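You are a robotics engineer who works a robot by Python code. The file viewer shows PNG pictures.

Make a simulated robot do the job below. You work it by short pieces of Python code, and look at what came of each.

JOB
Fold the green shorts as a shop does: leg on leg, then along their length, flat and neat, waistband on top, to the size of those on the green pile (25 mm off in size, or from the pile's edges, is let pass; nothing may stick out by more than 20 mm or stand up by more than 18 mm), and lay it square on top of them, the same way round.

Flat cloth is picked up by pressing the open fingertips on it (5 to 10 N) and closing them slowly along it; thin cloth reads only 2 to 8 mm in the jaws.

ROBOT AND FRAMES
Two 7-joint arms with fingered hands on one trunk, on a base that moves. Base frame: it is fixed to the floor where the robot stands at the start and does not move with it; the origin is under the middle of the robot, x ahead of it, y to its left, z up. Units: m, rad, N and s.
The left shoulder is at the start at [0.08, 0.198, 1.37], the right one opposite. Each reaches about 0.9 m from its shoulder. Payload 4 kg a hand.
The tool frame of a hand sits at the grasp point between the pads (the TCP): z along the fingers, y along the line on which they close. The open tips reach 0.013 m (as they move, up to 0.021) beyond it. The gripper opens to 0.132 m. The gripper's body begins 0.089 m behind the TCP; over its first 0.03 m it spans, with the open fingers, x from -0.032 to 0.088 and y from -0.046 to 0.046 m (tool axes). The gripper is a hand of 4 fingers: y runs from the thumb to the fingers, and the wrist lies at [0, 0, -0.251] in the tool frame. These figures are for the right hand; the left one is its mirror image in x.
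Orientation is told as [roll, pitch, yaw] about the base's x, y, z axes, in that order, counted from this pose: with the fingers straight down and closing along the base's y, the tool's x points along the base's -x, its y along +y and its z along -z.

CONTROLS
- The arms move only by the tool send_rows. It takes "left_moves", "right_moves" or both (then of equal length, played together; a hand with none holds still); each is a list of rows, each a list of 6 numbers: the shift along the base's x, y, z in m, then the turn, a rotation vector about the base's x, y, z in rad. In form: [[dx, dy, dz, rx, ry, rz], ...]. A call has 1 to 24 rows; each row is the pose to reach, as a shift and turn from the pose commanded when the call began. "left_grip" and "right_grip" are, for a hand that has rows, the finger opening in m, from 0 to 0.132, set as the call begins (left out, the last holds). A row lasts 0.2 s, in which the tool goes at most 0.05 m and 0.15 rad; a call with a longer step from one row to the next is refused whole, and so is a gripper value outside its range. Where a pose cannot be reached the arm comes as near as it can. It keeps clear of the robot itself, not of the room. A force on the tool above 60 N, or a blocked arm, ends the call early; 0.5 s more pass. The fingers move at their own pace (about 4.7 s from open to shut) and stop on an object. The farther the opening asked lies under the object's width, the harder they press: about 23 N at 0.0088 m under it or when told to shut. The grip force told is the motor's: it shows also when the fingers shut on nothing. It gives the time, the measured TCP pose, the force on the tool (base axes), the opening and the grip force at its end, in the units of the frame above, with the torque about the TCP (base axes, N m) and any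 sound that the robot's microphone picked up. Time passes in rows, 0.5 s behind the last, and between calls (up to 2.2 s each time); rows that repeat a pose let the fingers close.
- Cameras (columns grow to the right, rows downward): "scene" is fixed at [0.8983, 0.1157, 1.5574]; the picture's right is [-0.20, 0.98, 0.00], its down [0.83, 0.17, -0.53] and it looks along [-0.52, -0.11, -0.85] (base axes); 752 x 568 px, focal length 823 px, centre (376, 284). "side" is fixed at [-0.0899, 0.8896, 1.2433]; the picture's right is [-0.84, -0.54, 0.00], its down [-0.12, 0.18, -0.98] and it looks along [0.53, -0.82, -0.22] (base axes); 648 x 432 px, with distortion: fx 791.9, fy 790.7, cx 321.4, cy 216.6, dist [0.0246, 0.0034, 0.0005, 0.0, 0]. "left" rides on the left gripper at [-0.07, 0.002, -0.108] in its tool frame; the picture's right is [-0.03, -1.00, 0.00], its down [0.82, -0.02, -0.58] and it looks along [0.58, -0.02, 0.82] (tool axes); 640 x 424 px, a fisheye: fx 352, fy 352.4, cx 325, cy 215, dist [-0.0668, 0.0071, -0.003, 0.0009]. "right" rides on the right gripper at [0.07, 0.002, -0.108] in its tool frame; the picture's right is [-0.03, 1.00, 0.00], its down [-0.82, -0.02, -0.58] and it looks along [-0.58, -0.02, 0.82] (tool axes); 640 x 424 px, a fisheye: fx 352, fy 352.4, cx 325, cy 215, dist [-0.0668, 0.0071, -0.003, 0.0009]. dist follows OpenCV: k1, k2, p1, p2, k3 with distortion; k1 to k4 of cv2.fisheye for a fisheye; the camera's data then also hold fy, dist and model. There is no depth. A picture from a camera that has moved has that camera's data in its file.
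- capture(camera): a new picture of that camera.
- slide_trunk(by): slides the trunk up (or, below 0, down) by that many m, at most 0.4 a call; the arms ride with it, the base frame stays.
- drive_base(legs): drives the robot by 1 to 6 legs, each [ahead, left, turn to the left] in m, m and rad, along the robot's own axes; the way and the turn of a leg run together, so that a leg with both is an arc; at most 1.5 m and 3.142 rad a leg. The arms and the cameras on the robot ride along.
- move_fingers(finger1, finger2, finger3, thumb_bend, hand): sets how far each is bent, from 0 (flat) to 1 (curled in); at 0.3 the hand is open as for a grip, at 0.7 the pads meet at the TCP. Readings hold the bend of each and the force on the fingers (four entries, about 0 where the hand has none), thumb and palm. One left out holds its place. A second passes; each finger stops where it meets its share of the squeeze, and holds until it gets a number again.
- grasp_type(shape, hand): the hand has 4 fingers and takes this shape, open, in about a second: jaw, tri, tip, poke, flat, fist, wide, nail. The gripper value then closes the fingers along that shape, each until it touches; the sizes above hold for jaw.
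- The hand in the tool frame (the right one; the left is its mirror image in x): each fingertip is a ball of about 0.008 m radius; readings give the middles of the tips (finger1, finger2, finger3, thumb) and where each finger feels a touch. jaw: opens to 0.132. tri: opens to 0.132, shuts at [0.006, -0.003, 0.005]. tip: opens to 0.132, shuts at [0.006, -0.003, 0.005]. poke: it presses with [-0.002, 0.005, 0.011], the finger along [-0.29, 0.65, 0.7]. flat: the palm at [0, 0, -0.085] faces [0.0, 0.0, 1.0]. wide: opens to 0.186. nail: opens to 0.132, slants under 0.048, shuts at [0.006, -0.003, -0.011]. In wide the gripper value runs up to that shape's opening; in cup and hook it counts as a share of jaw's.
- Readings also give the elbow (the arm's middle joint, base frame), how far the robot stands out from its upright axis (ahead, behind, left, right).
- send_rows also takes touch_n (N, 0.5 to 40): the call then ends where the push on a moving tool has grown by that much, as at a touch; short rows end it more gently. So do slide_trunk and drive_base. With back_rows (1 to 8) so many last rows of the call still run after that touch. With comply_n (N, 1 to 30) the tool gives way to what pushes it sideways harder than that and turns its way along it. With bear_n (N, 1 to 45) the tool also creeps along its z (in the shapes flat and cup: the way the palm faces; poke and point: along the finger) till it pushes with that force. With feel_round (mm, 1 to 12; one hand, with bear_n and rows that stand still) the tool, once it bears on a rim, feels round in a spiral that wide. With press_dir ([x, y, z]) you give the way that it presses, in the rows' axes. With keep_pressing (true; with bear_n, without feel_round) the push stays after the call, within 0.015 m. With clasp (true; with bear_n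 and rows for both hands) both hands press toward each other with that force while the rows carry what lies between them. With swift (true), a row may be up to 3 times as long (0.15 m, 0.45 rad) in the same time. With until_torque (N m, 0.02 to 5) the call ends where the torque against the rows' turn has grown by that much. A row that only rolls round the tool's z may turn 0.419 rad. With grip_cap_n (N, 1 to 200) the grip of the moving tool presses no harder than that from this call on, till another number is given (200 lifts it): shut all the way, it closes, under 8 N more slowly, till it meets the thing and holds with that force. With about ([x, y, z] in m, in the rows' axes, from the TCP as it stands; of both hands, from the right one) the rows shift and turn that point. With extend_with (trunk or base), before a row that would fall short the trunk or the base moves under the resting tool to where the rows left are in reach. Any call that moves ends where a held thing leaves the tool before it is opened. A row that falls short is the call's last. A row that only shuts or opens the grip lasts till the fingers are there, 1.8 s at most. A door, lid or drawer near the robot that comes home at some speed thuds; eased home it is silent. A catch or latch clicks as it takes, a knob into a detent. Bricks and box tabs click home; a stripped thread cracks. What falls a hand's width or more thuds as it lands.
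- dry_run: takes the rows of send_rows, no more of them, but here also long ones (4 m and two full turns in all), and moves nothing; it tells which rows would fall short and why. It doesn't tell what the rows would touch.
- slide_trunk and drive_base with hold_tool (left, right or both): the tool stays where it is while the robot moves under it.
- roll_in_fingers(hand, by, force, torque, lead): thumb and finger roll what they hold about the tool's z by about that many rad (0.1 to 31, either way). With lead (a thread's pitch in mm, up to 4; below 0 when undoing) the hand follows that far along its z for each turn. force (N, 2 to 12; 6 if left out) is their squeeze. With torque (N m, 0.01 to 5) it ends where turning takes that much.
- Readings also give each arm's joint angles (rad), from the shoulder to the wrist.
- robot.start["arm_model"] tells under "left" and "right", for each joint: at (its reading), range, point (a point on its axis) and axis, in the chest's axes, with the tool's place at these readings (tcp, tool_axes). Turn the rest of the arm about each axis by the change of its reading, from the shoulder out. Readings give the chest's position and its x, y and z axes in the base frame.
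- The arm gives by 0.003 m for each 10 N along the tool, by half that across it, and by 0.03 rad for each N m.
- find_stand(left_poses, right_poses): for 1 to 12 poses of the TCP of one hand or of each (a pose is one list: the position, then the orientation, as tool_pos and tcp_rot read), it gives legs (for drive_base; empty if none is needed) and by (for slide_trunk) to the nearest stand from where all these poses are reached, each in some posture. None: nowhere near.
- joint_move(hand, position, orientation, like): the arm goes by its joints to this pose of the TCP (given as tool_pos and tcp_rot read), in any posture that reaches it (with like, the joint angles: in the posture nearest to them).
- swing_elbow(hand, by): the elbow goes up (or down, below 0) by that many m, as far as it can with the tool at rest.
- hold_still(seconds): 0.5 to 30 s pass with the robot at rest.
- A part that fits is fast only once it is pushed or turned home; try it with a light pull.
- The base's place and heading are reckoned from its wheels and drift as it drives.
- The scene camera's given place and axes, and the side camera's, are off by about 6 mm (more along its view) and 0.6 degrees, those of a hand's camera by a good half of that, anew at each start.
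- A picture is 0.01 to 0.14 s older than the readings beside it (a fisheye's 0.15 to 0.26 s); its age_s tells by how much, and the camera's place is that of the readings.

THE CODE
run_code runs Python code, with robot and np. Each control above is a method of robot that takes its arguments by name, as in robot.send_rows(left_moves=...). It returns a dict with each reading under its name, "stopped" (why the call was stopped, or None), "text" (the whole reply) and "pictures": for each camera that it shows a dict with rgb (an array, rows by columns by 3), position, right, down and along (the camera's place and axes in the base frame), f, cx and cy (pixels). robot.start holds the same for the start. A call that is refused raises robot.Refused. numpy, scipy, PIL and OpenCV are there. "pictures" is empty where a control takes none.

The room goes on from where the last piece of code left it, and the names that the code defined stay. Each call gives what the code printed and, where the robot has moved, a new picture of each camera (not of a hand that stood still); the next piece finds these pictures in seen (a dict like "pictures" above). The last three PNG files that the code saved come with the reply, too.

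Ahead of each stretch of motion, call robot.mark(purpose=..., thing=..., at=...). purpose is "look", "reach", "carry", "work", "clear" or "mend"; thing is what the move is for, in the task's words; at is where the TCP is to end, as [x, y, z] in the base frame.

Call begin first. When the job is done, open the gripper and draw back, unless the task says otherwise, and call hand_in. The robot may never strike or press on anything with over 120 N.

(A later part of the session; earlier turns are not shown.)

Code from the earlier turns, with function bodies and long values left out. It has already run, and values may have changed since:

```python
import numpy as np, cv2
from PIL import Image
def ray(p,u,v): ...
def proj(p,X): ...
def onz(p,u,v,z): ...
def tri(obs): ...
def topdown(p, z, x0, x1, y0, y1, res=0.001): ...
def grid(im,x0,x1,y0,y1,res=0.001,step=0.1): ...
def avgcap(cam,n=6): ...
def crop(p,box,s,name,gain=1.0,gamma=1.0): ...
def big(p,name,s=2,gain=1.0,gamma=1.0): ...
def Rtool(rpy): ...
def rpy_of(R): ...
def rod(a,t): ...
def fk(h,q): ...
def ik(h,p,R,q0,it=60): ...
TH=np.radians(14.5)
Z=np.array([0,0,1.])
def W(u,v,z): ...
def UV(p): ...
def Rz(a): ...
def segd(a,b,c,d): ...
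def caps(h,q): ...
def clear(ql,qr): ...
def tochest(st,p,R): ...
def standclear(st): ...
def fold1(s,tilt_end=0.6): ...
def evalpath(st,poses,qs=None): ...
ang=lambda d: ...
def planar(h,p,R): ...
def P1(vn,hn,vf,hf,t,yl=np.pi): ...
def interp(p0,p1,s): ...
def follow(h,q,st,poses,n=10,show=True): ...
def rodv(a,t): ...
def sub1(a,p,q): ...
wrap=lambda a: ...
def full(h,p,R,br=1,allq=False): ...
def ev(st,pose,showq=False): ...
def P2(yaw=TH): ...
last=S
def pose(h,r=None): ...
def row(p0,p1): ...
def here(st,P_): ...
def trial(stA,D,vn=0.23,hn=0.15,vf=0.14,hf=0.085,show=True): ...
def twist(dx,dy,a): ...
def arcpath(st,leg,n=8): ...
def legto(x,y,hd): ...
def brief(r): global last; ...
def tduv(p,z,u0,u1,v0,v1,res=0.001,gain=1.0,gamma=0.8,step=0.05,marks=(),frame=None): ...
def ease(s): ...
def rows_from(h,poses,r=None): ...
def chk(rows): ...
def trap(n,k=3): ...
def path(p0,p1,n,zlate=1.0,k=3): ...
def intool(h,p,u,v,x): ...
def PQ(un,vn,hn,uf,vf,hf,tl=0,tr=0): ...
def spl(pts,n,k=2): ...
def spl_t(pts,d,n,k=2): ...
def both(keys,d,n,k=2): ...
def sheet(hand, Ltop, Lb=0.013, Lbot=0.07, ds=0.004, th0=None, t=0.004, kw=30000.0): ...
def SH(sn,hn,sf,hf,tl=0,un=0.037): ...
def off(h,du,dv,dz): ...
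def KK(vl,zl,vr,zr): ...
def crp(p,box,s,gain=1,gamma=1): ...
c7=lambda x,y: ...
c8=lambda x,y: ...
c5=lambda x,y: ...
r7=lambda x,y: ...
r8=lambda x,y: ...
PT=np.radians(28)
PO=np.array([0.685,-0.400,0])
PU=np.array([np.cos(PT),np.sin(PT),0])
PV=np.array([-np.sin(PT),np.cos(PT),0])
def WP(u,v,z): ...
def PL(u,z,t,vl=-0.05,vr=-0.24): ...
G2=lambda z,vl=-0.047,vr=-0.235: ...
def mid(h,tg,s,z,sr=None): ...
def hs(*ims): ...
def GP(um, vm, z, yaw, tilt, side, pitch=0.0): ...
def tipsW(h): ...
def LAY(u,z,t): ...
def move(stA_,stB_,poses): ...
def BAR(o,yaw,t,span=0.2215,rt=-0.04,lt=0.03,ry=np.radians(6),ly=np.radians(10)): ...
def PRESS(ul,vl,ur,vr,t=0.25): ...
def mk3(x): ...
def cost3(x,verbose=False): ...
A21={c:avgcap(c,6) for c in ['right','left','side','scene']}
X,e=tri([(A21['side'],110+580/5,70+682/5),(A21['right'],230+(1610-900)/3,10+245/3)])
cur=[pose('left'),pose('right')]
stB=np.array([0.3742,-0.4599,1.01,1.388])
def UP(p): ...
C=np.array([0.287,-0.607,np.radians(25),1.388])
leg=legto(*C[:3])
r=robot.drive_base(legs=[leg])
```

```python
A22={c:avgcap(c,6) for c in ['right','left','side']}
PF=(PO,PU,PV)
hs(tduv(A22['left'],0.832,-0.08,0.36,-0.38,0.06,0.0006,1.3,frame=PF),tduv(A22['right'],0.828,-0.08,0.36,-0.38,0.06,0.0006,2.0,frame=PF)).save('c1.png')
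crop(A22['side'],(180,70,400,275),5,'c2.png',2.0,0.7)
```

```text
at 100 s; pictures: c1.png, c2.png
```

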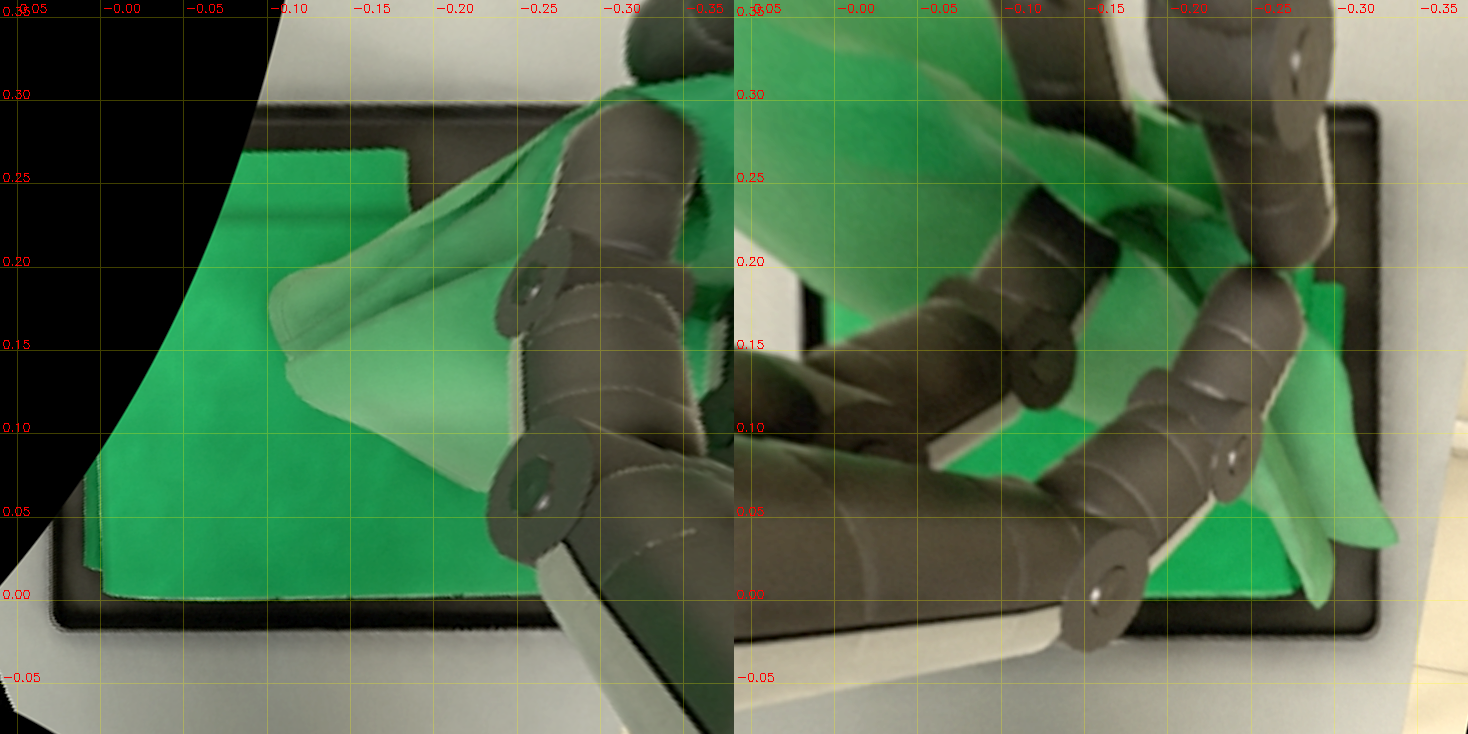

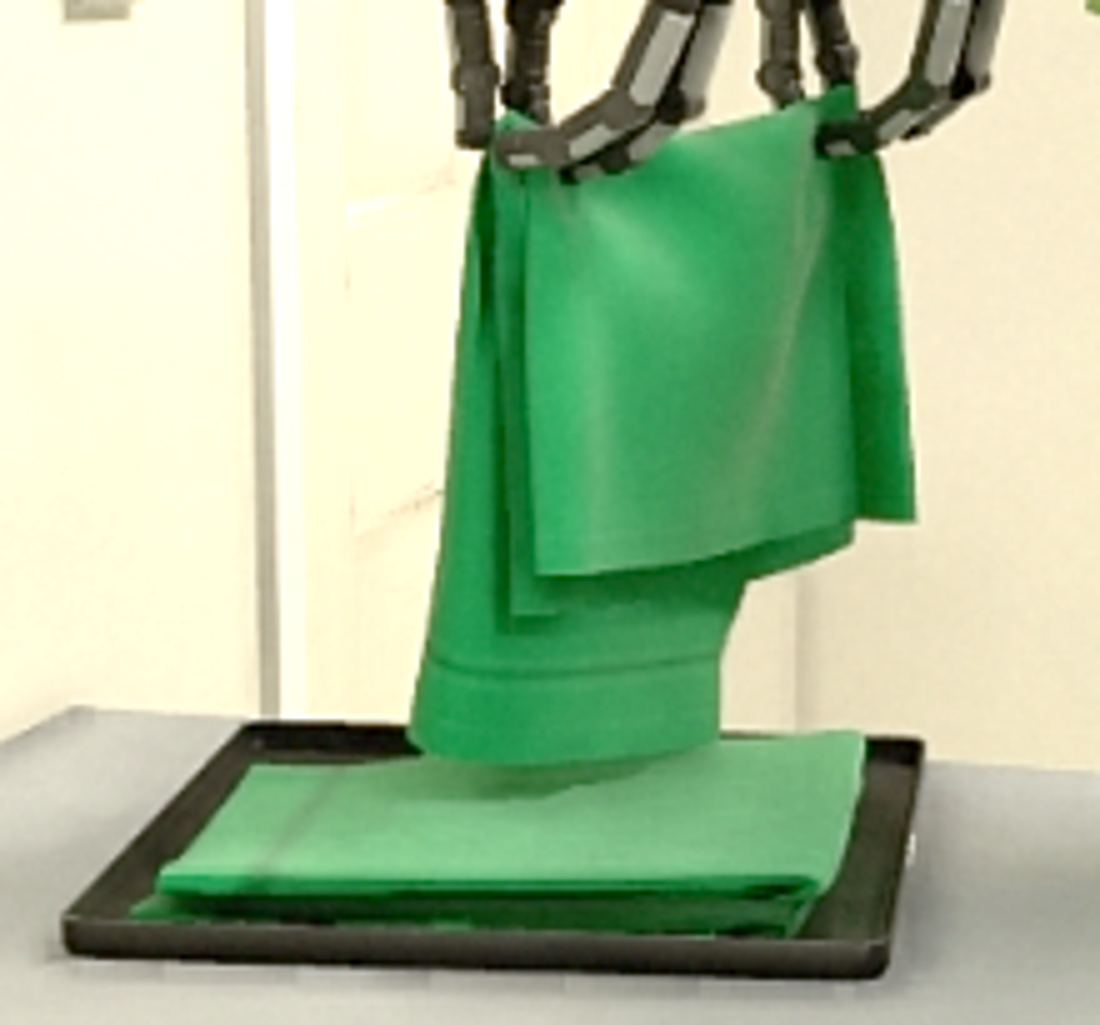

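```python
def LAY(u,z,t,v=-0.002,**k): return BAR(WP(u,v,z),PT,t,**k)
# present bar pose
b=last['robot x, y, heading']; yaw0=TH+0.3+(b[2]-1.01); pl,_=pose('left')
o0=pl+0.028*Rz(yaw0)[:,1]+0.004*Rz(yaw0)[:,0]; o0[2]=1.115; o1=WP(0.305,-0.002,1.108)
n=12; ss=trap(n,3); P_=[BAR(o0+(o1-o0)*s,yaw0+(PT-yaw0)*s,0.5) for s in ss]
lm=rows_from('left',[p[0] for p in P_]); rm=rows_from('right',[p[1] for p in P_]); print(chk(lm),chk(rm),np.round(lm[0],4),np.round(rm[0],4))
rest=[LAY(0.228,1.015,0.48),LAY(0.155,0.955,0.45),LAY(0.085,0.902,0.43),LAY(0.02,0.858,0.42),LAY(-0.03,0.86,0.42)]
t=robot.dry_run(left_moves=lm+rows_from('left',[p[0] for p in rest]),right_moves=rm+rows_from('right',[p[1] for p in rest]))['text']; print(t)
if t.startswith('every'):
    r=robot.send_rows(left_moves=lm,right_moves=rm); brief(r); print(UP(r['left_tool_pos']),UP(r['right_tool_pos']))
```

```text
(np.float64(0.0213), np.float64(0.0565)) (np.float64(0.0329), np.float64(0.0565)) [ 0.004   0.0039 -0.0005 -0.0031  0.0009  0.0067] [ 0.006   0.0039 -0.0006  0.0017  0.0001  0.0078]
every row is in reach
left fingertips at the last pose, as now bent (base frame): [[0.663, -0.423, 0.859], [0.678, -0.458, 0.851], [0.69, -0.448, 0.856], [0.676, -0.413, 0.864]]
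right fingertips at the last pose, as now bent (base frame): [[0.777, -0.656, 0.854], [0.76, -0.625, 0.85], [0.772, -0.616, 0.857], [0.789, -0.649, 0.86]]
t 103.8 stopped None base [0.2878, -0.6082, 0.437] chest z 1.3879
  left pos [0.966, -0.2834, 1.1061] uv [ 0.4339 -0.3471  1.1061] rot [-0.489, 0.054, 2.222] F [-1.4, 0.5, -6.0] w 0.014 gf 22.9 ff [0.1, 0.1, 0.1, 0.1, 0.0, 0.0] q [-0.354, 0.763, 0.51, 0.674, 2.361, 1.808, -0.021]
  right pos [1.0699, -0.4787, 1.1051] uv [ 0.4856 -0.5622  1.1051] rot [-0.494, 0.086, 2.129] F [1.7, -0.8, 0.8] w 0.0096 gf 23.1 ff [0.0, 0.0, 0.0, 0.0, 0.1, 0.0] q [0.019, 0.583, 0.703, 0.712, 2.567, 1.803, -0.724]
[ 0.3028 -0.029   1.1061] [ 0.3029 -0.2502  1.1051]
at 104 s; pictures: scene, right, left, side
```

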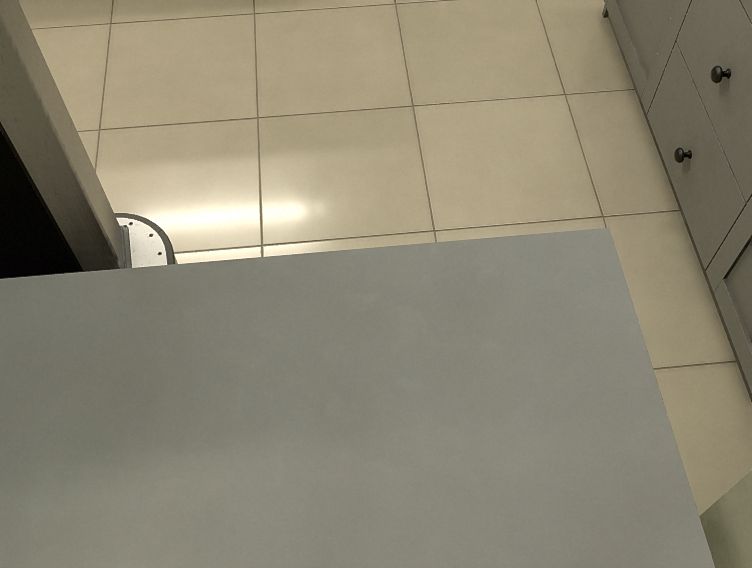

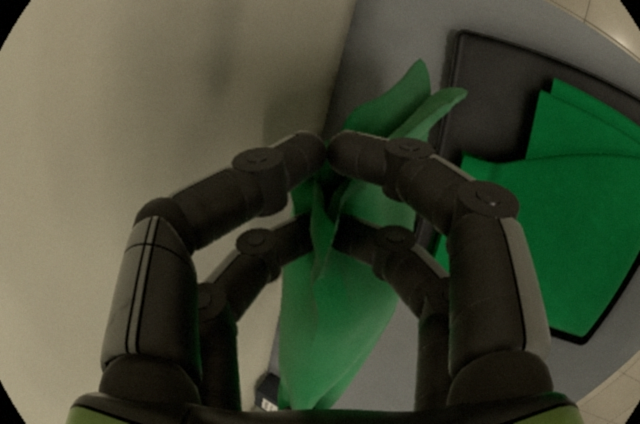

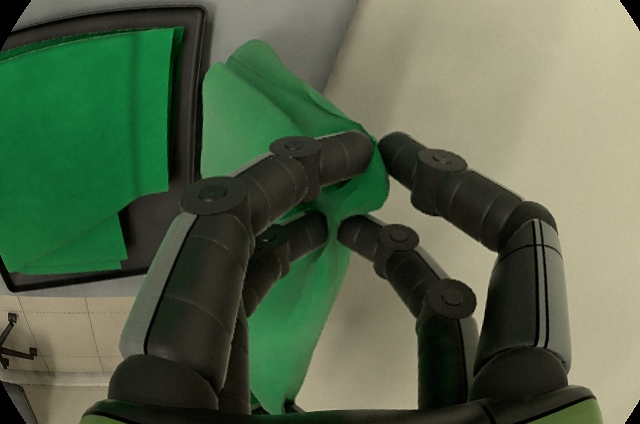

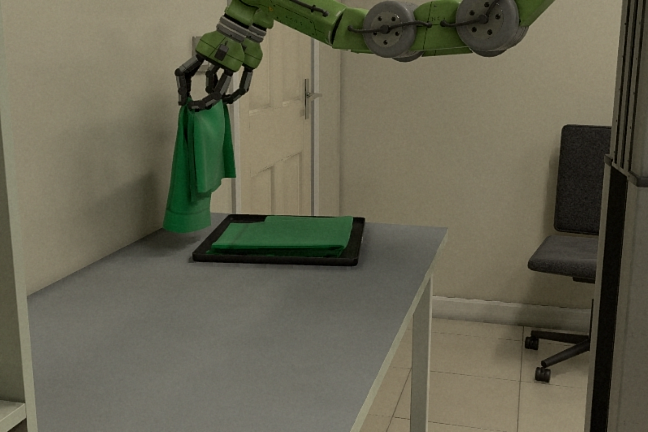

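```python
A23={c:avgcap(c,6) for c in ['right','left','side']}
hs(tduv(A23['left'],0.830,-0.06,0.40,-0.38,0.06,0.0006,1.3,frame=PF),tduv(A23['right'],0.828,-0.06,0.40,-0.38,0.06,0.0006,2.0,frame=PF)).save('c1.png')
crop(A23['side'],(140,70,400,275),5,'c2.png',2.0,0.7)
X,e=tri([(A23['side'],177,233),(A23['left'],256,40.7)]); print('waistband bottom',UP(X),e)
for nm,obs in {'wbR':[(A23['left'],168,191),(A23['right'],463,154),(A22['left'],333,70)],'hemR':[(A23['left'],127,259),(A23['right'],541,90)],'farL':[(A23['left'],173,28),(A23['side'],212.5,244.5)]}.items():
    X,e=tri(obs); print(nm,UP(X),e)
```

```text
waistband bottom [ 0.3437 -0.0025  0.8689] [0.0055, 0.0055]
wbR [ 0.2723 -0.1874  0.8249] [0.0018, 0.001, 0.0016]
hemR [ 0.2034 -0.2866  0.8257] [0.0003, 0.0003]
farL [0.2666 0.0078 0.8482] [0.0018, 0.0018]
at 106 s; pictures: c1.png, c2.png
```

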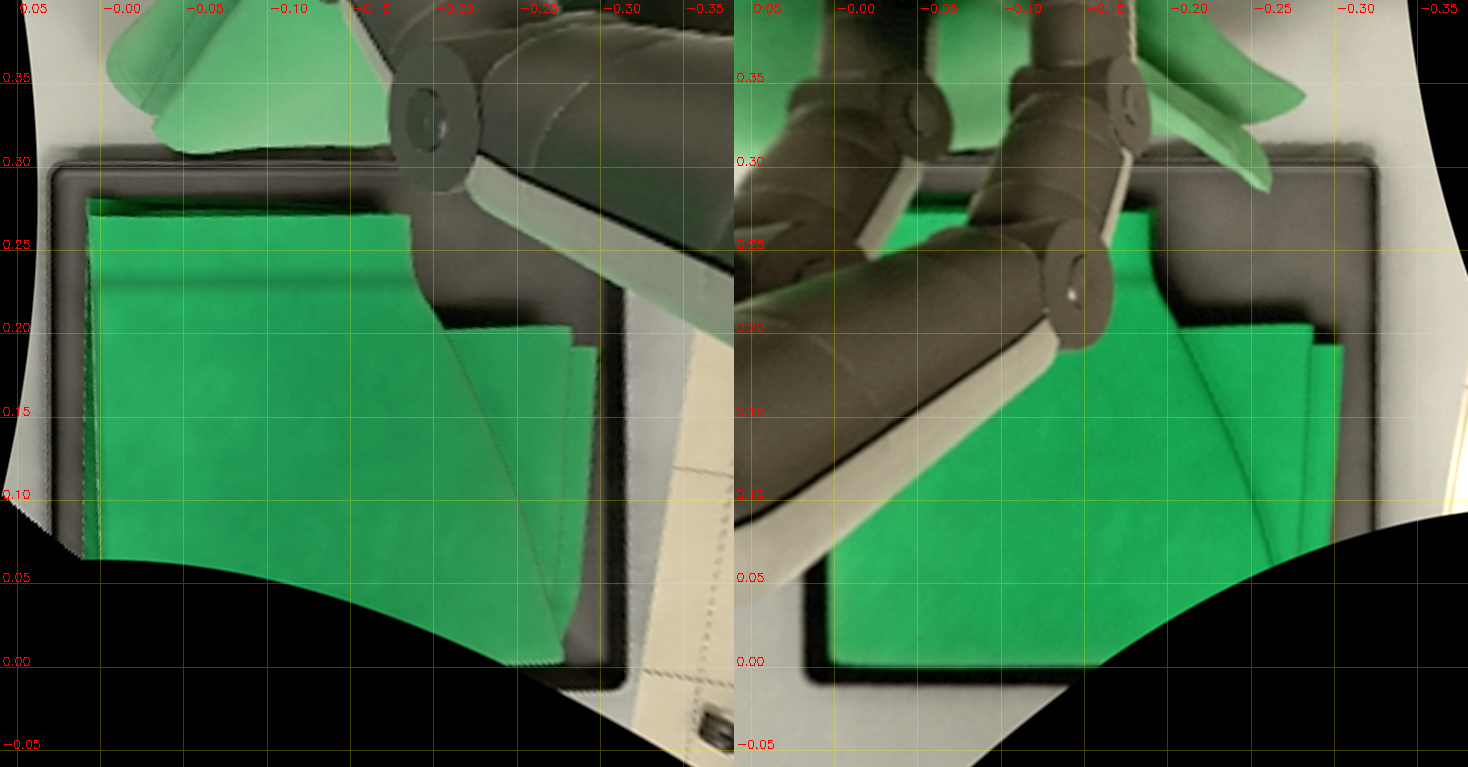

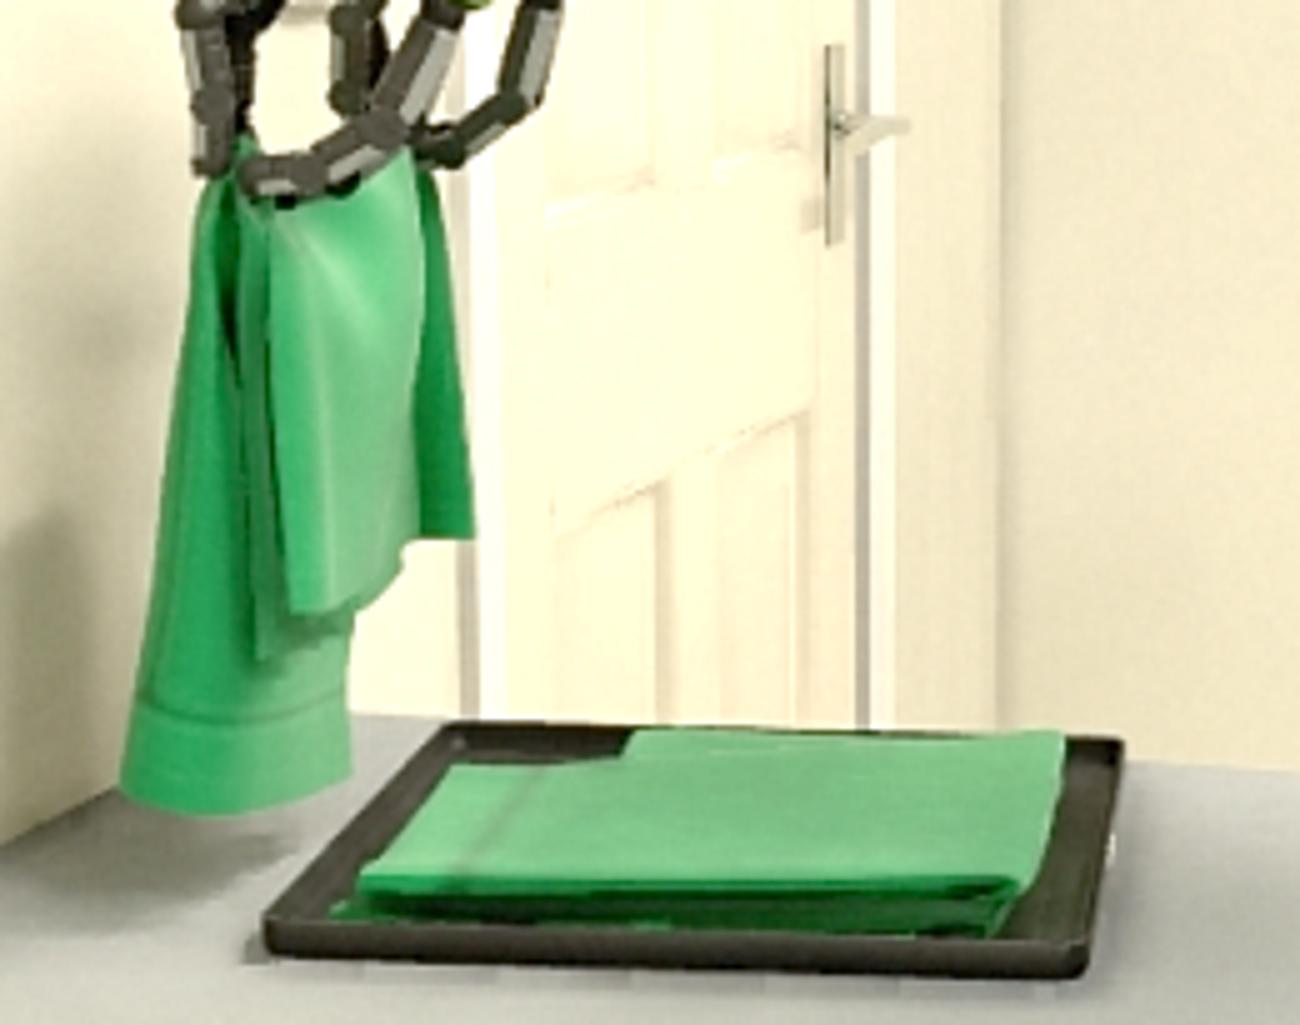

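```python
keys=[LAY(0.28,1.087,0.49),LAY(0.255,1.057,0.48),LAY(0.22,1.018,0.47),LAY(0.148,0.952,0.45)]
lm,rm=both(keys,[0,0.15,0.33,0.56,1],14,2)
robot.mark(purpose='carry',thing='folded green shorts onto the green pile',at=[float(x) for x in WP(0.016,-0.03,0.856)])
r=robot.send_rows(left_moves=lm,right_moves=rm); brief(r); print(UP(r['left_tool_pos']),UP(r['right_tool_pos']))
A24={c:avgcap(c,5) for c in ['right','left','side']}
crop(A24['side'],(160,120,400,275),5,'c1.png',2.0,0.7)
Image.fromarray(np.vstack([crp(A24['left'],(0,0,640,330),2,1.4,0.8),crp(A24['right'],(0,0,640,330),2,2.5,0.7)])).save('c2.png')
```

```text
steps (np.float64(0.0192), np.float64(0.0047)) (np.float64(0.0192), np.float64(0.0047))
t 109.7 stopped None base [0.2878, -0.6082, 0.437] chest z 1.3879
  left pos [0.826, -0.3587, 0.9498] uv [ 0.2795 -0.3849  0.9498] rot [-0.45, 0.051, 2.236] F [-1.1, -0.8, -5.2] w 0.014 gf 22.7 ff [0.0, 0.0, 0.1, 0.1, 0.1, 0.0] q [-0.487, 0.075, 0.656, 1.145, 2.323, 1.806, 0.127]
  right pos [0.9302, -0.5546, 0.9509] uv [ 0.3314 -0.6007  0.9509] rot [-0.456, 0.08, 2.142] F [2.9, 1.3, -0.5] w 0.0096 gf 22.4 ff [0.0, 0.0, 0.1, 0.0, 0.0, 0.0] q [0.052, -0.152, 0.834, 1.213, 2.625, 1.717, -0.724]
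[ 0.1439 -0.0297  0.9498] [ 0.1439 -0.2516  0.9509]
at 110 s; pictures: scene, right, left, side, c1.png, c2.png
```

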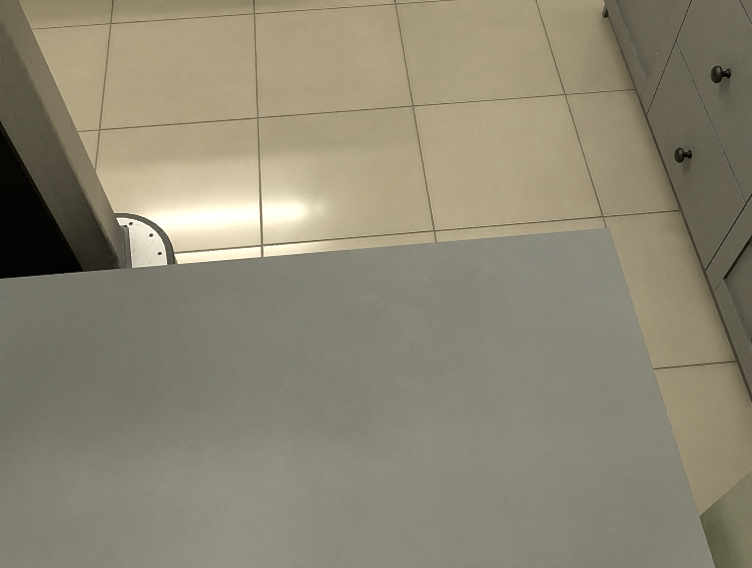

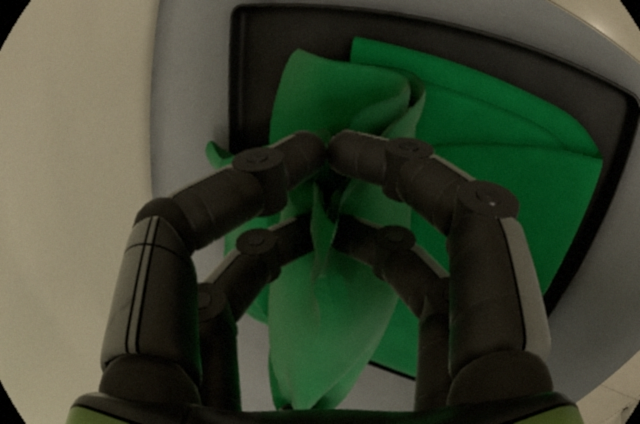

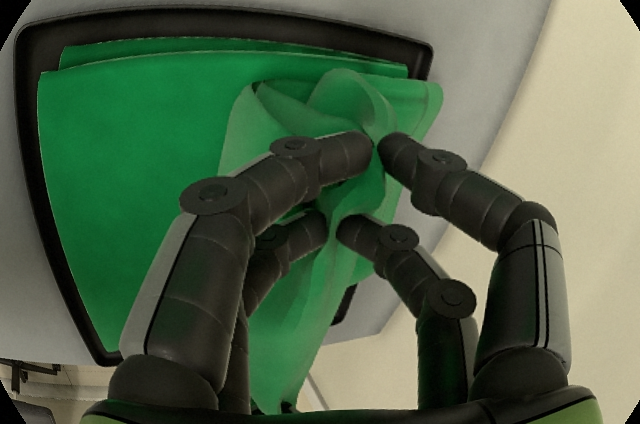

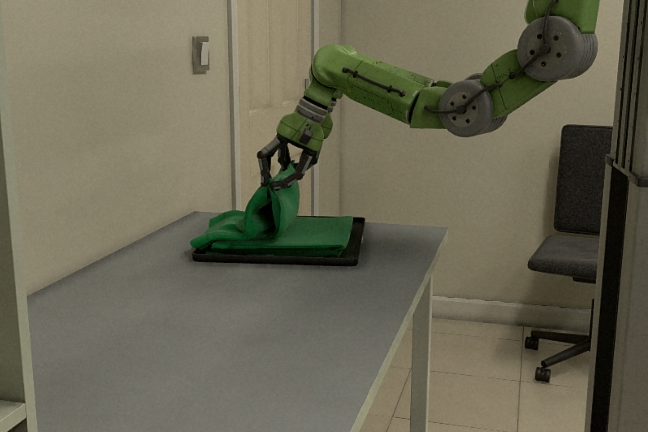

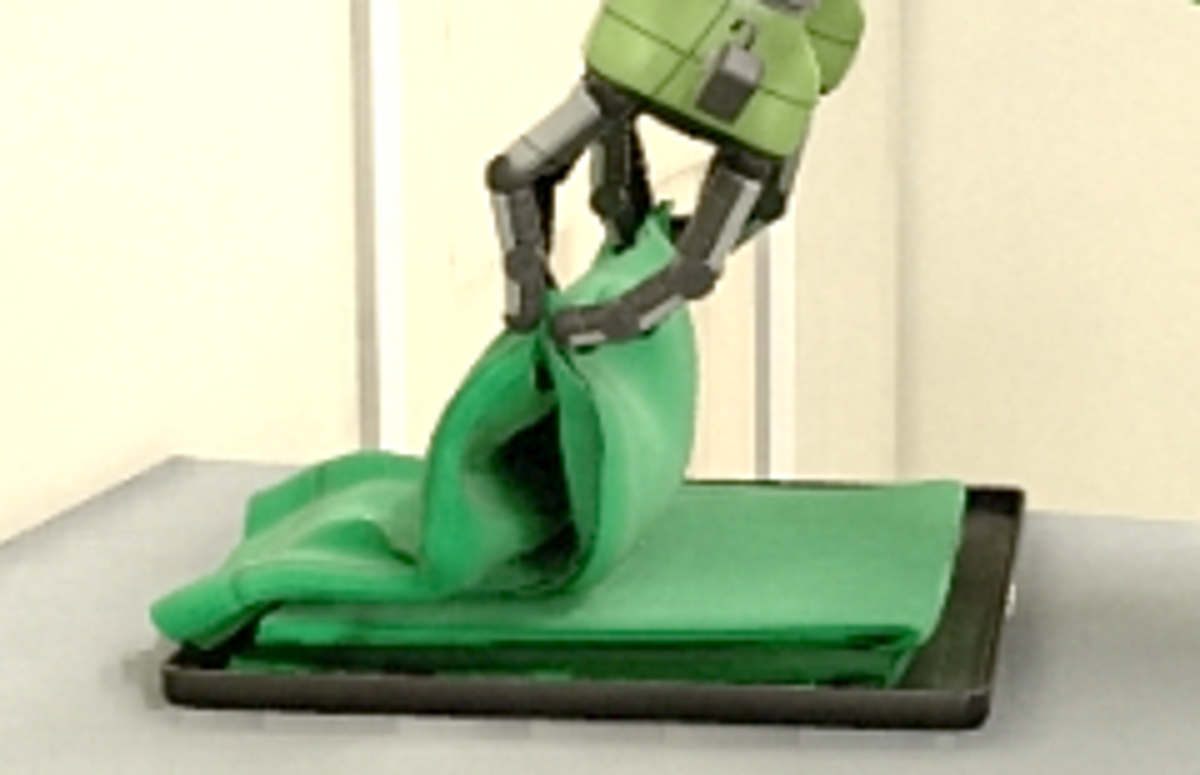

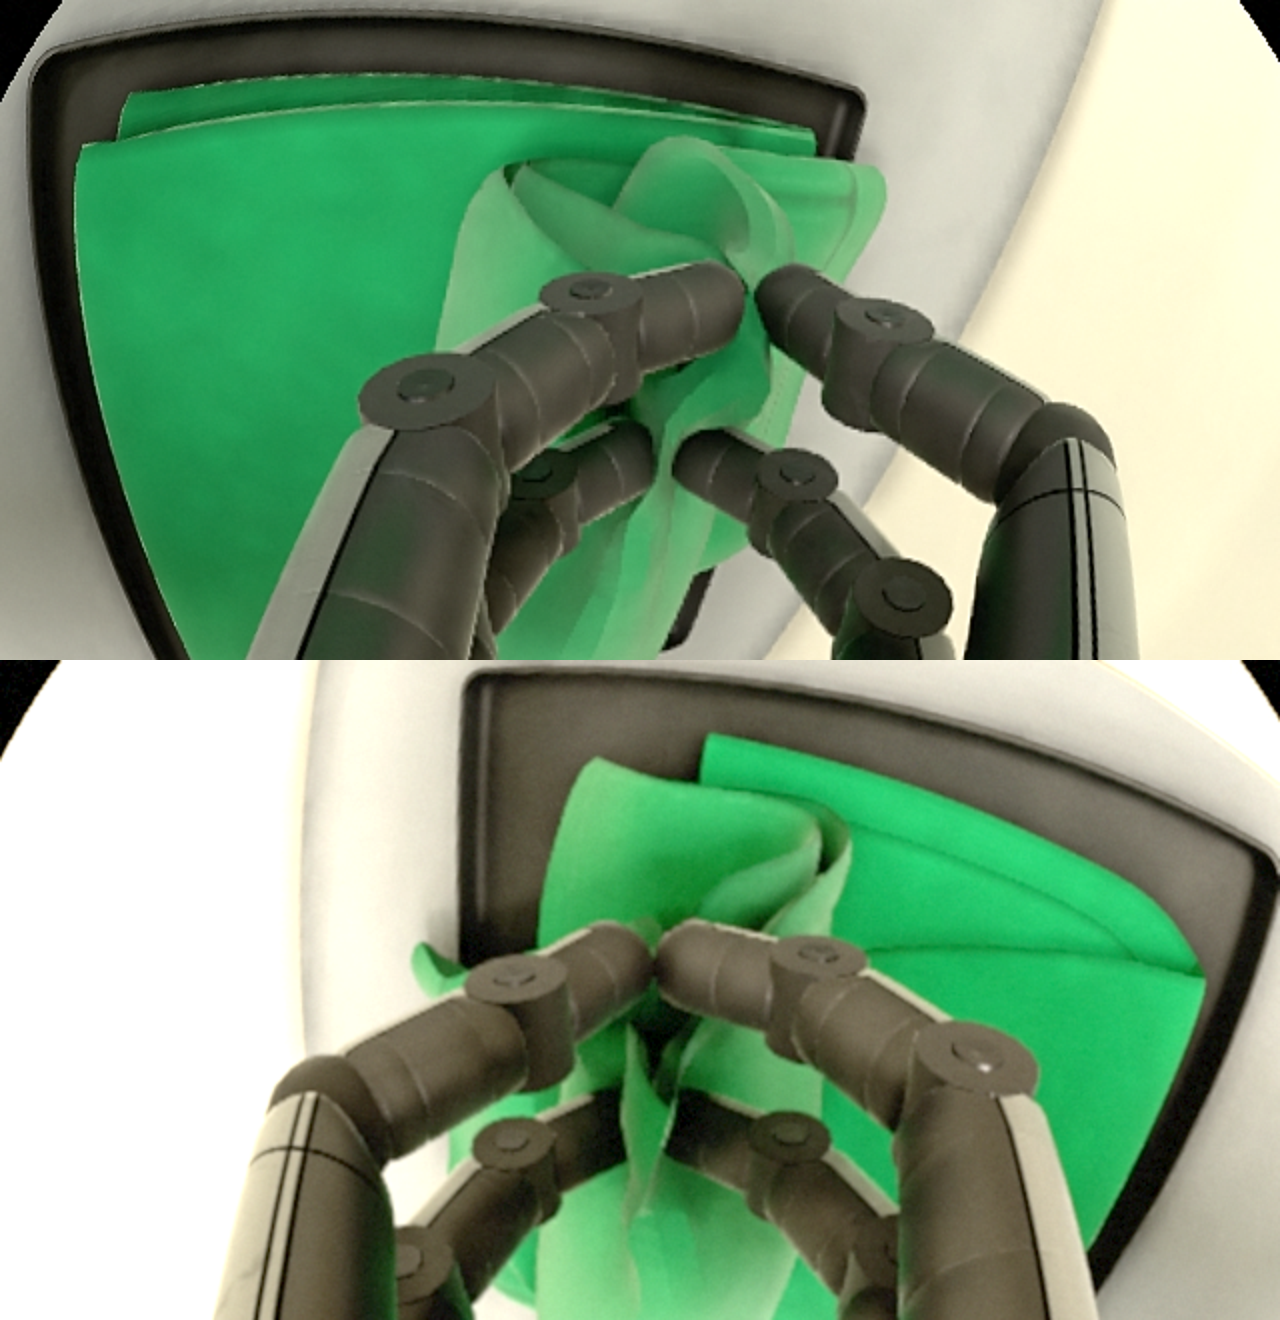

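```python
for h in ('left','right'):
    p,R=pose(h); print(h, UP(p), R.round(3))
S=avgcap('side',4); L=avgcap('left',3); Rr=avgcap('right',3)
from PIL import Image
crop(S,(160,120,400,275),4,'s.png')
Image.fromarray(np.hstack([L['rgb'],Rr['rgb']]).astype(np.uint8)).save('h.png')
```

```text
left [ 0.1439 -0.0297  0.9498] [[ 0.616 -0.695  0.371]
 [-0.786 -0.573  0.232]
 [ 0.051 -0.434 -0.899]]
right [ 0.1439 -0.2516  0.9509] [[ 0.539 -0.736  0.409]
 [-0.839 -0.515  0.178]
 [ 0.08  -0.439 -0.895]]
at 110 s; pictures: s.png, h.png
```

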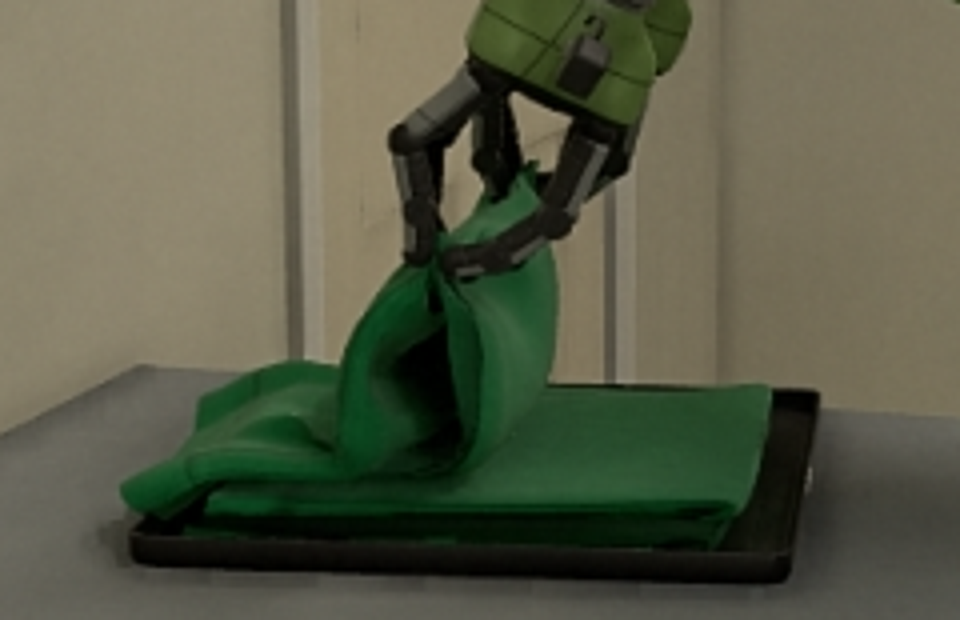

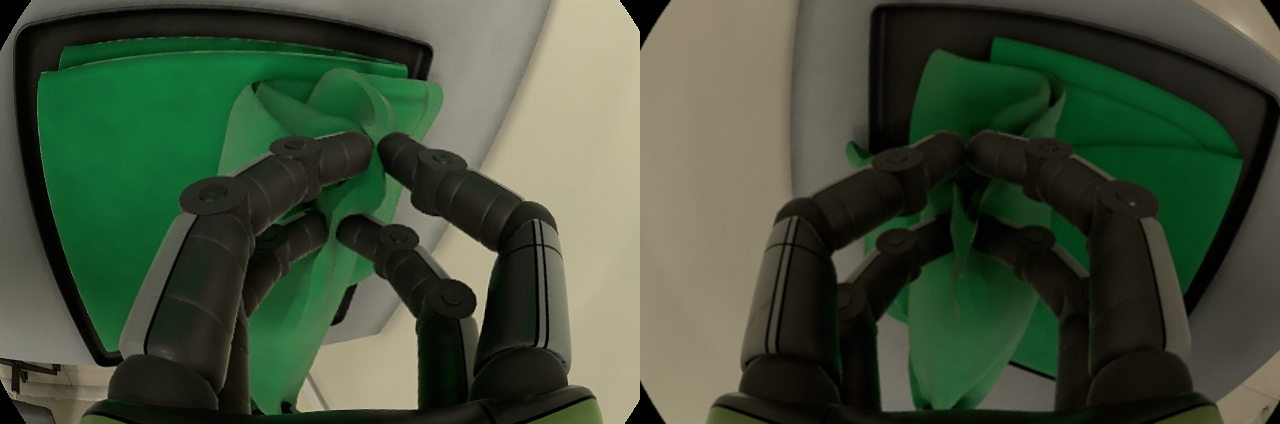

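```python
a=tduv(L,0.835,-0.05,0.36,-0.2,0.08,0.0006,1.2,frame=PF)
b=tduv(Rr,0.835,-0.05,0.36,-0.38,-0.12,0.0006,1.6,frame=PF)
Image.fromarray(np.hstack([a,b])).save('td.png')
keys=[LAY(0.09,0.905,0.43,v=0.0),LAY(0.045,0.872,0.42,v=0.001)]
lm,rm=both(keys,[0,0.58,1],10,2)
r=robot.dry_run(left_moves=lm,right_moves=rm); print(r['text'][:800])
```

```text
steps (np.float64(0.0167), np.float64(0.0068)) (np.float64(0.0166), np.float64(0.0067))
every row is in reach
left fingertips at the last pose, as now bent (base frame): [[0.728, -0.386, 0.871], [0.742, -0.421, 0.863], [0.754, -0.412, 0.869], [0.741, -0.376, 0.876]]
right fingertips at the last pose, as now bent (base frame): [[0.842, -0.619, 0.866], [0.824, -0.588, 0.862], [0.837, -0.579, 0.869], [0.854, -0.612, 0.873]]
at 110 s; pictures: scene, side, td.png
```

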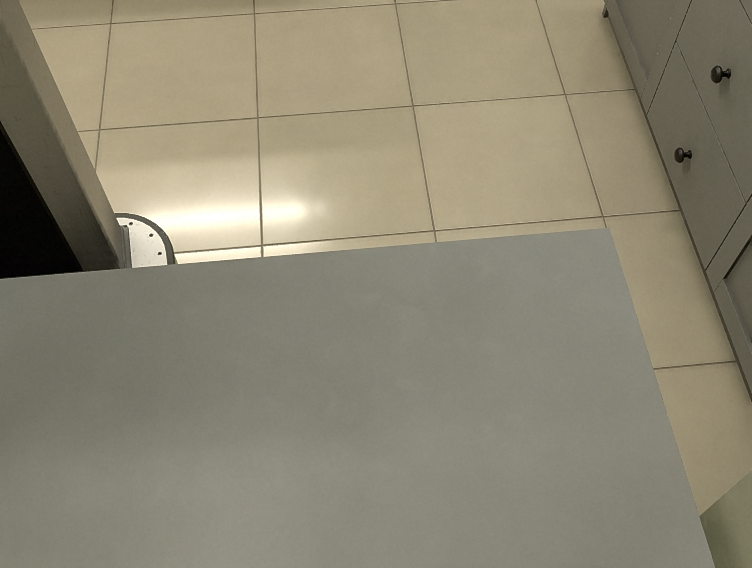

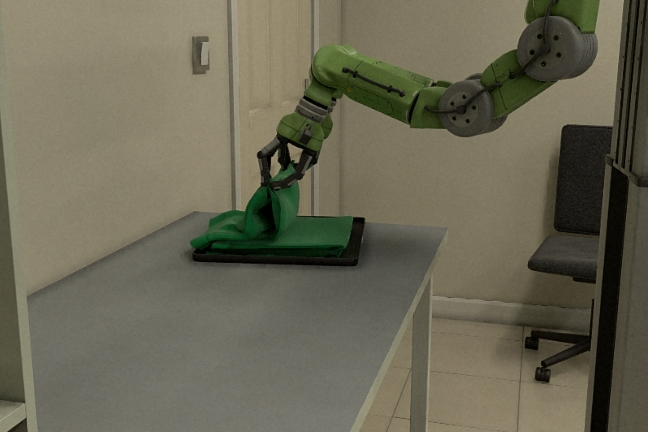

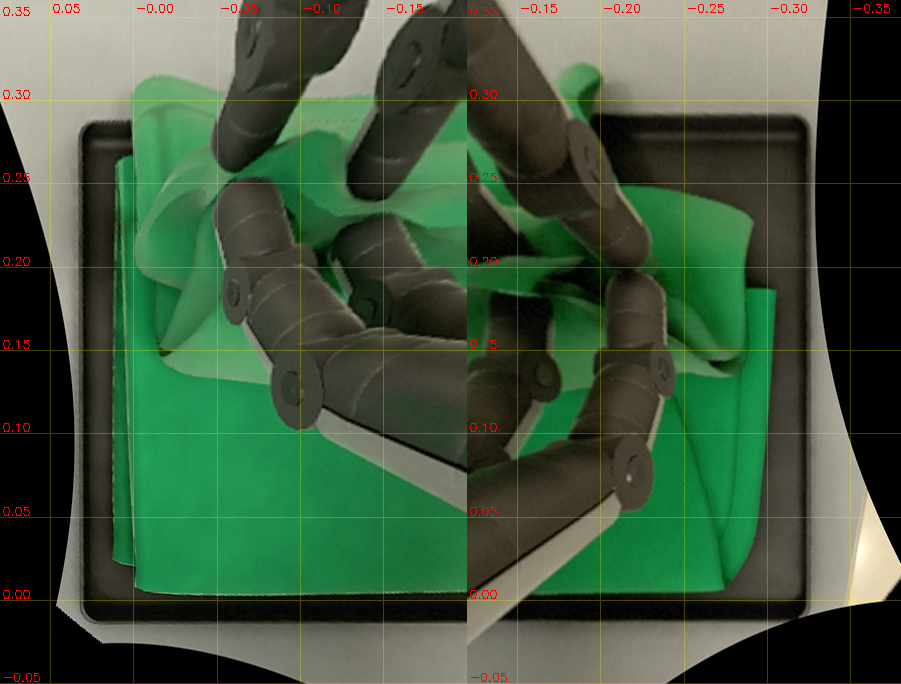

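```python
robot.mark(purpose='carry',thing='folded green shorts onto the green pile',at=list(map(float,keys[-1][0][0])))
r=robot.send_rows(left_moves=lm,right_moves=rm); brief(r)
def look(tag=''):
    global S,L,Rr
    S=avgcap('side',4); L=avgcap('left',3); Rr=avgcap('right',3)
    crop(S,(160,150,400,275),4,'s.png',1.2)
    a=tduv(L,0.835,-0.05,0.36,-0.2,0.08,0.0006,1.2,frame=PF)
    b=tduv(Rr,0.835,-0.05,0.36,-0.38,-0.12,0.0006,1.6,frame=PF)
    Image.fromarray(np.hstack([a,b])).save('td.png')
    for h in ('left','right'): print(h,UP(pose(h)[0]))
look()
```

```text
t 112.1 stopped None base [0.2878, -0.6081, 0.437] chest z 1.3879
  left pos [0.7336, -0.4042, 0.8705] uv [ 0.1787 -0.4059  0.8705] rot [-0.414, 0.042, 2.227] F [0.9, -0.5, -2.3] w 0.014 gf 23.4 ff [0.0, 0.0, 0.0, 0.0, 0.0, 0.0] q [-0.606, -0.199, 0.611, 1.332, 2.342, 1.717, 0.298]
  right pos [0.8382, -0.6, 0.8707] uv [ 0.2309 -0.6216  0.8707] rot [-0.417, 0.079, 2.135] F [3.7, 1.6, 0.8] w 0.0096 gf 22.9 ff [0.0, 0.1, 0.0, 0.0, 0.0, 0.1] q [0.07, -0.461, 0.763, 1.428, 2.691, 1.552, -0.665]
left [ 0.0409 -0.0265  0.8705]
right [ 0.0414 -0.2485  0.8707]
at 112 s; pictures: scene, right, left, side, s.png, td.png
```

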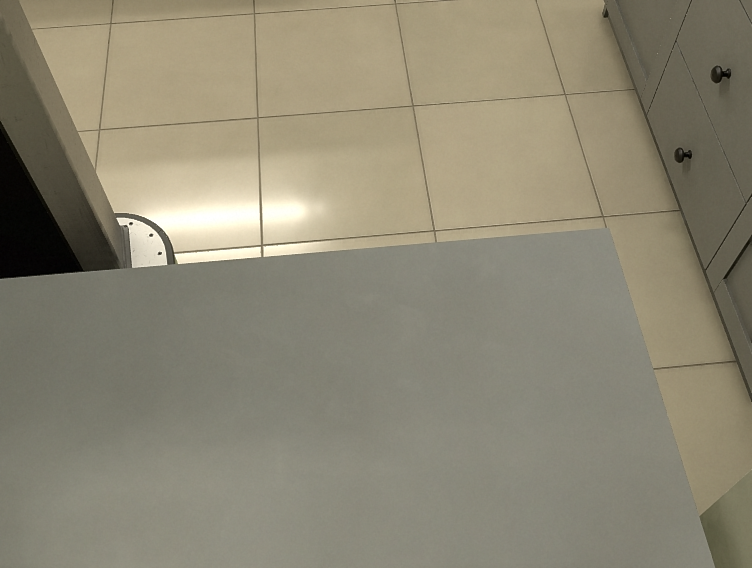

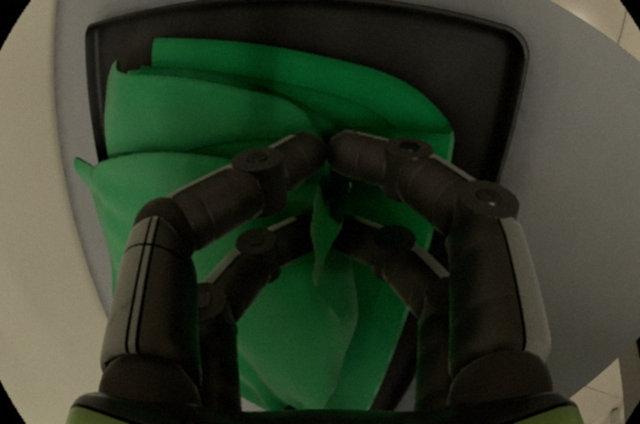

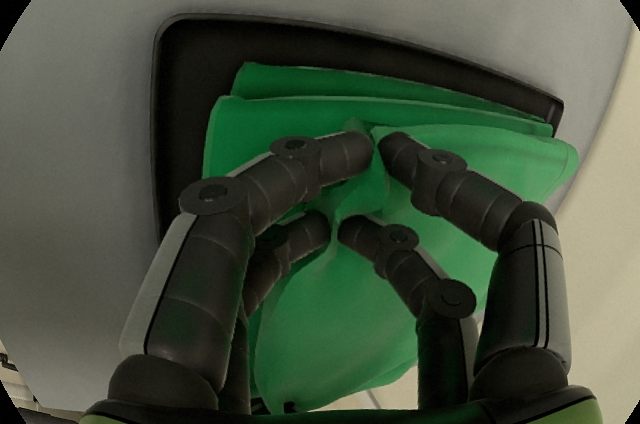

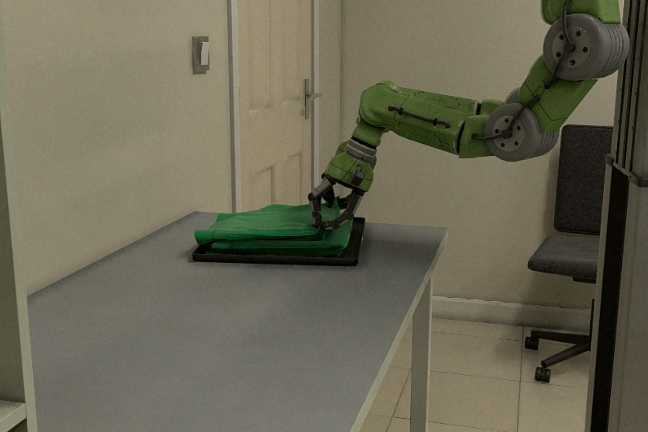

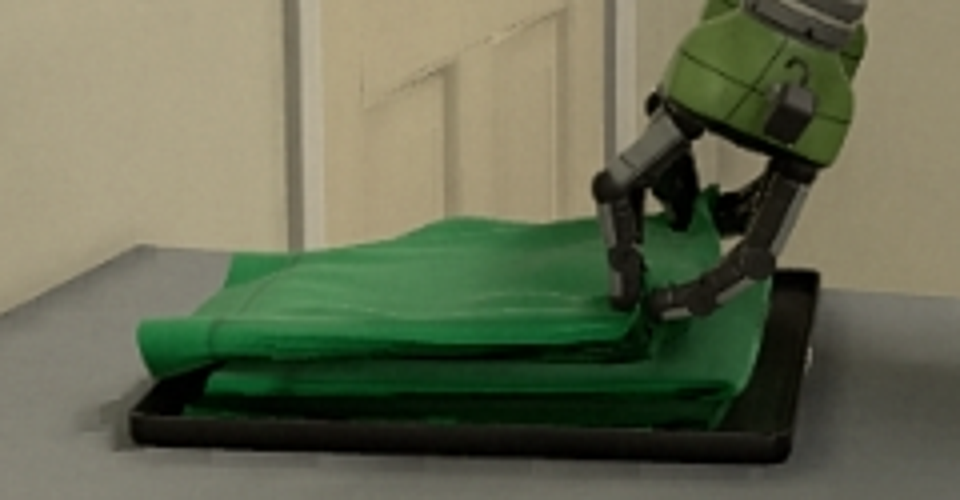

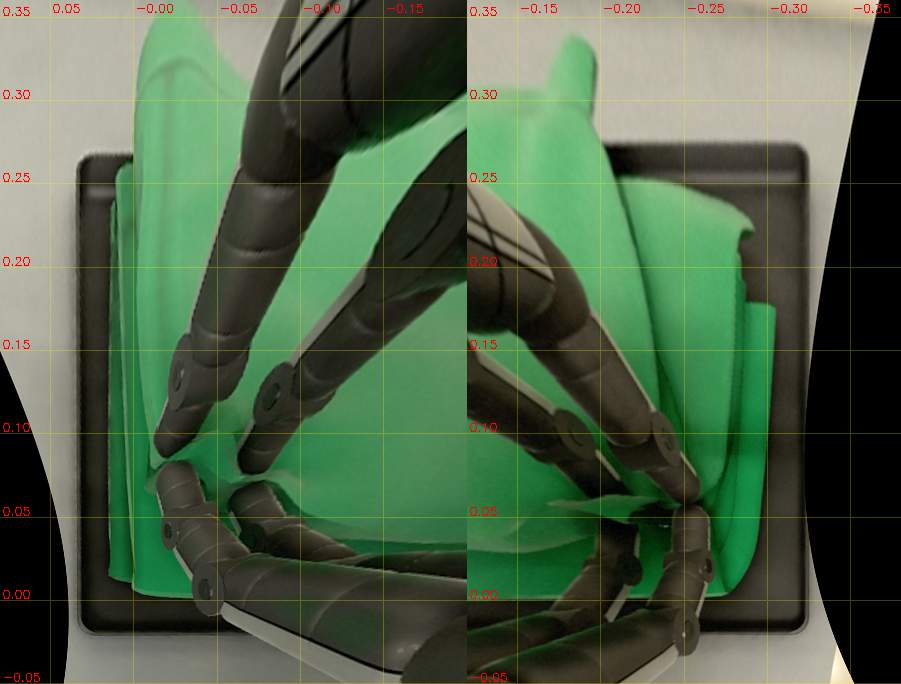

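```python
def sidewarp(p,v,u0,u1,z0,z1,res=0.0004,gain=1.3,gamma=0.8):
    us=np.arange(u1,u0,-res); zs=np.arange(z1,z0,-res)
    Zg,Ug=np.meshgrid(zs,us,indexing='ij')
    pts=PO+Ug.ravel()[:,None]*PU+v*PV+Zg.ravel()[:,None]*Z
    uv=proj(p,pts).astype(np.float32)
    im=cv2.remap(p['rgb'],uv[:,0].reshape(Ug.shape),uv[:,1].reshape(Ug.shape),cv2.INTER_CUBIC)
    im=(np.clip(im/255*gain,0,1)**gamma*255).astype(np.uint8); g=im.copy()
    for x in np.arange(np.ceil(u0/0.05)*0.05,u1,0.05):
        c=int(round((u1-x)/res)); cv2.line(g,(c,0),(c,g.shape[0]),(255,255,0),1)
    for z in np.arange(np.ceil(z0/0.02)*0.02,z1,0.02):
        r=int(round((z1-z)/res)); cv2.line(g,(0,r),(g.shape[1],r),(255,255,0),1)
    im=cv2.addWeighted(im,0.75,g,0.25,0)
    for x in np.arange(np.ceil(u0/0.05)*0.05,u1,0.05): cv2.putText(im,f'{x:.2f}',(int(round((u1-x)/res))+2,12),0,0.4,(255,0,0),1)
    for z in np.arange(np.ceil(z0/0.02)*0.02,z1,0.02): cv2.putText(im,f'{z:.2f}',(2,int(round((z1-z)/res))-2),0,0.4,(255,0,0),1)
    return im
S=avgcap('side',8)
Image.fromarray(sidewarp(S,0.0,-0.06,0.36,0.78,0.92)).save('sw.png')
crop(L,(180,40,620,300),3,'l.png',1.3); crop(Rr,(40,20,480,300),3,'r.png',1.8)
print(UP(S['position']), np.array(S['along'])@PU, np.array(S['along'])@PV)
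for h in ('left','right'):
    print([UP(np.array(t)) for t in last[h+'_fingertips']] if h+'_fingertips' in last else [k for k in last if k.startswith(h)])
```

```text
[-0.0788  1.5024  1.2433] 0.08282455276550028 -0.9725195234334346
[array([-0.4361,  0.678 ,  0.0012]), array([-0.3975,  0.6722,  0.0062]), array([-0.406 ,  0.6579,  0.0066]), array([-0.4433,  0.6626,  0.0029])]
[array([-0.3965,  0.6747,  0.0014]), array([-0.4296,  0.6901,  0.0045]), array([-0.4371,  0.675 ,  0.0034]), array([-0.4039,  0.6598,  0.0015])]
at 112 s; pictures: sw.png, l.png, r.png
```

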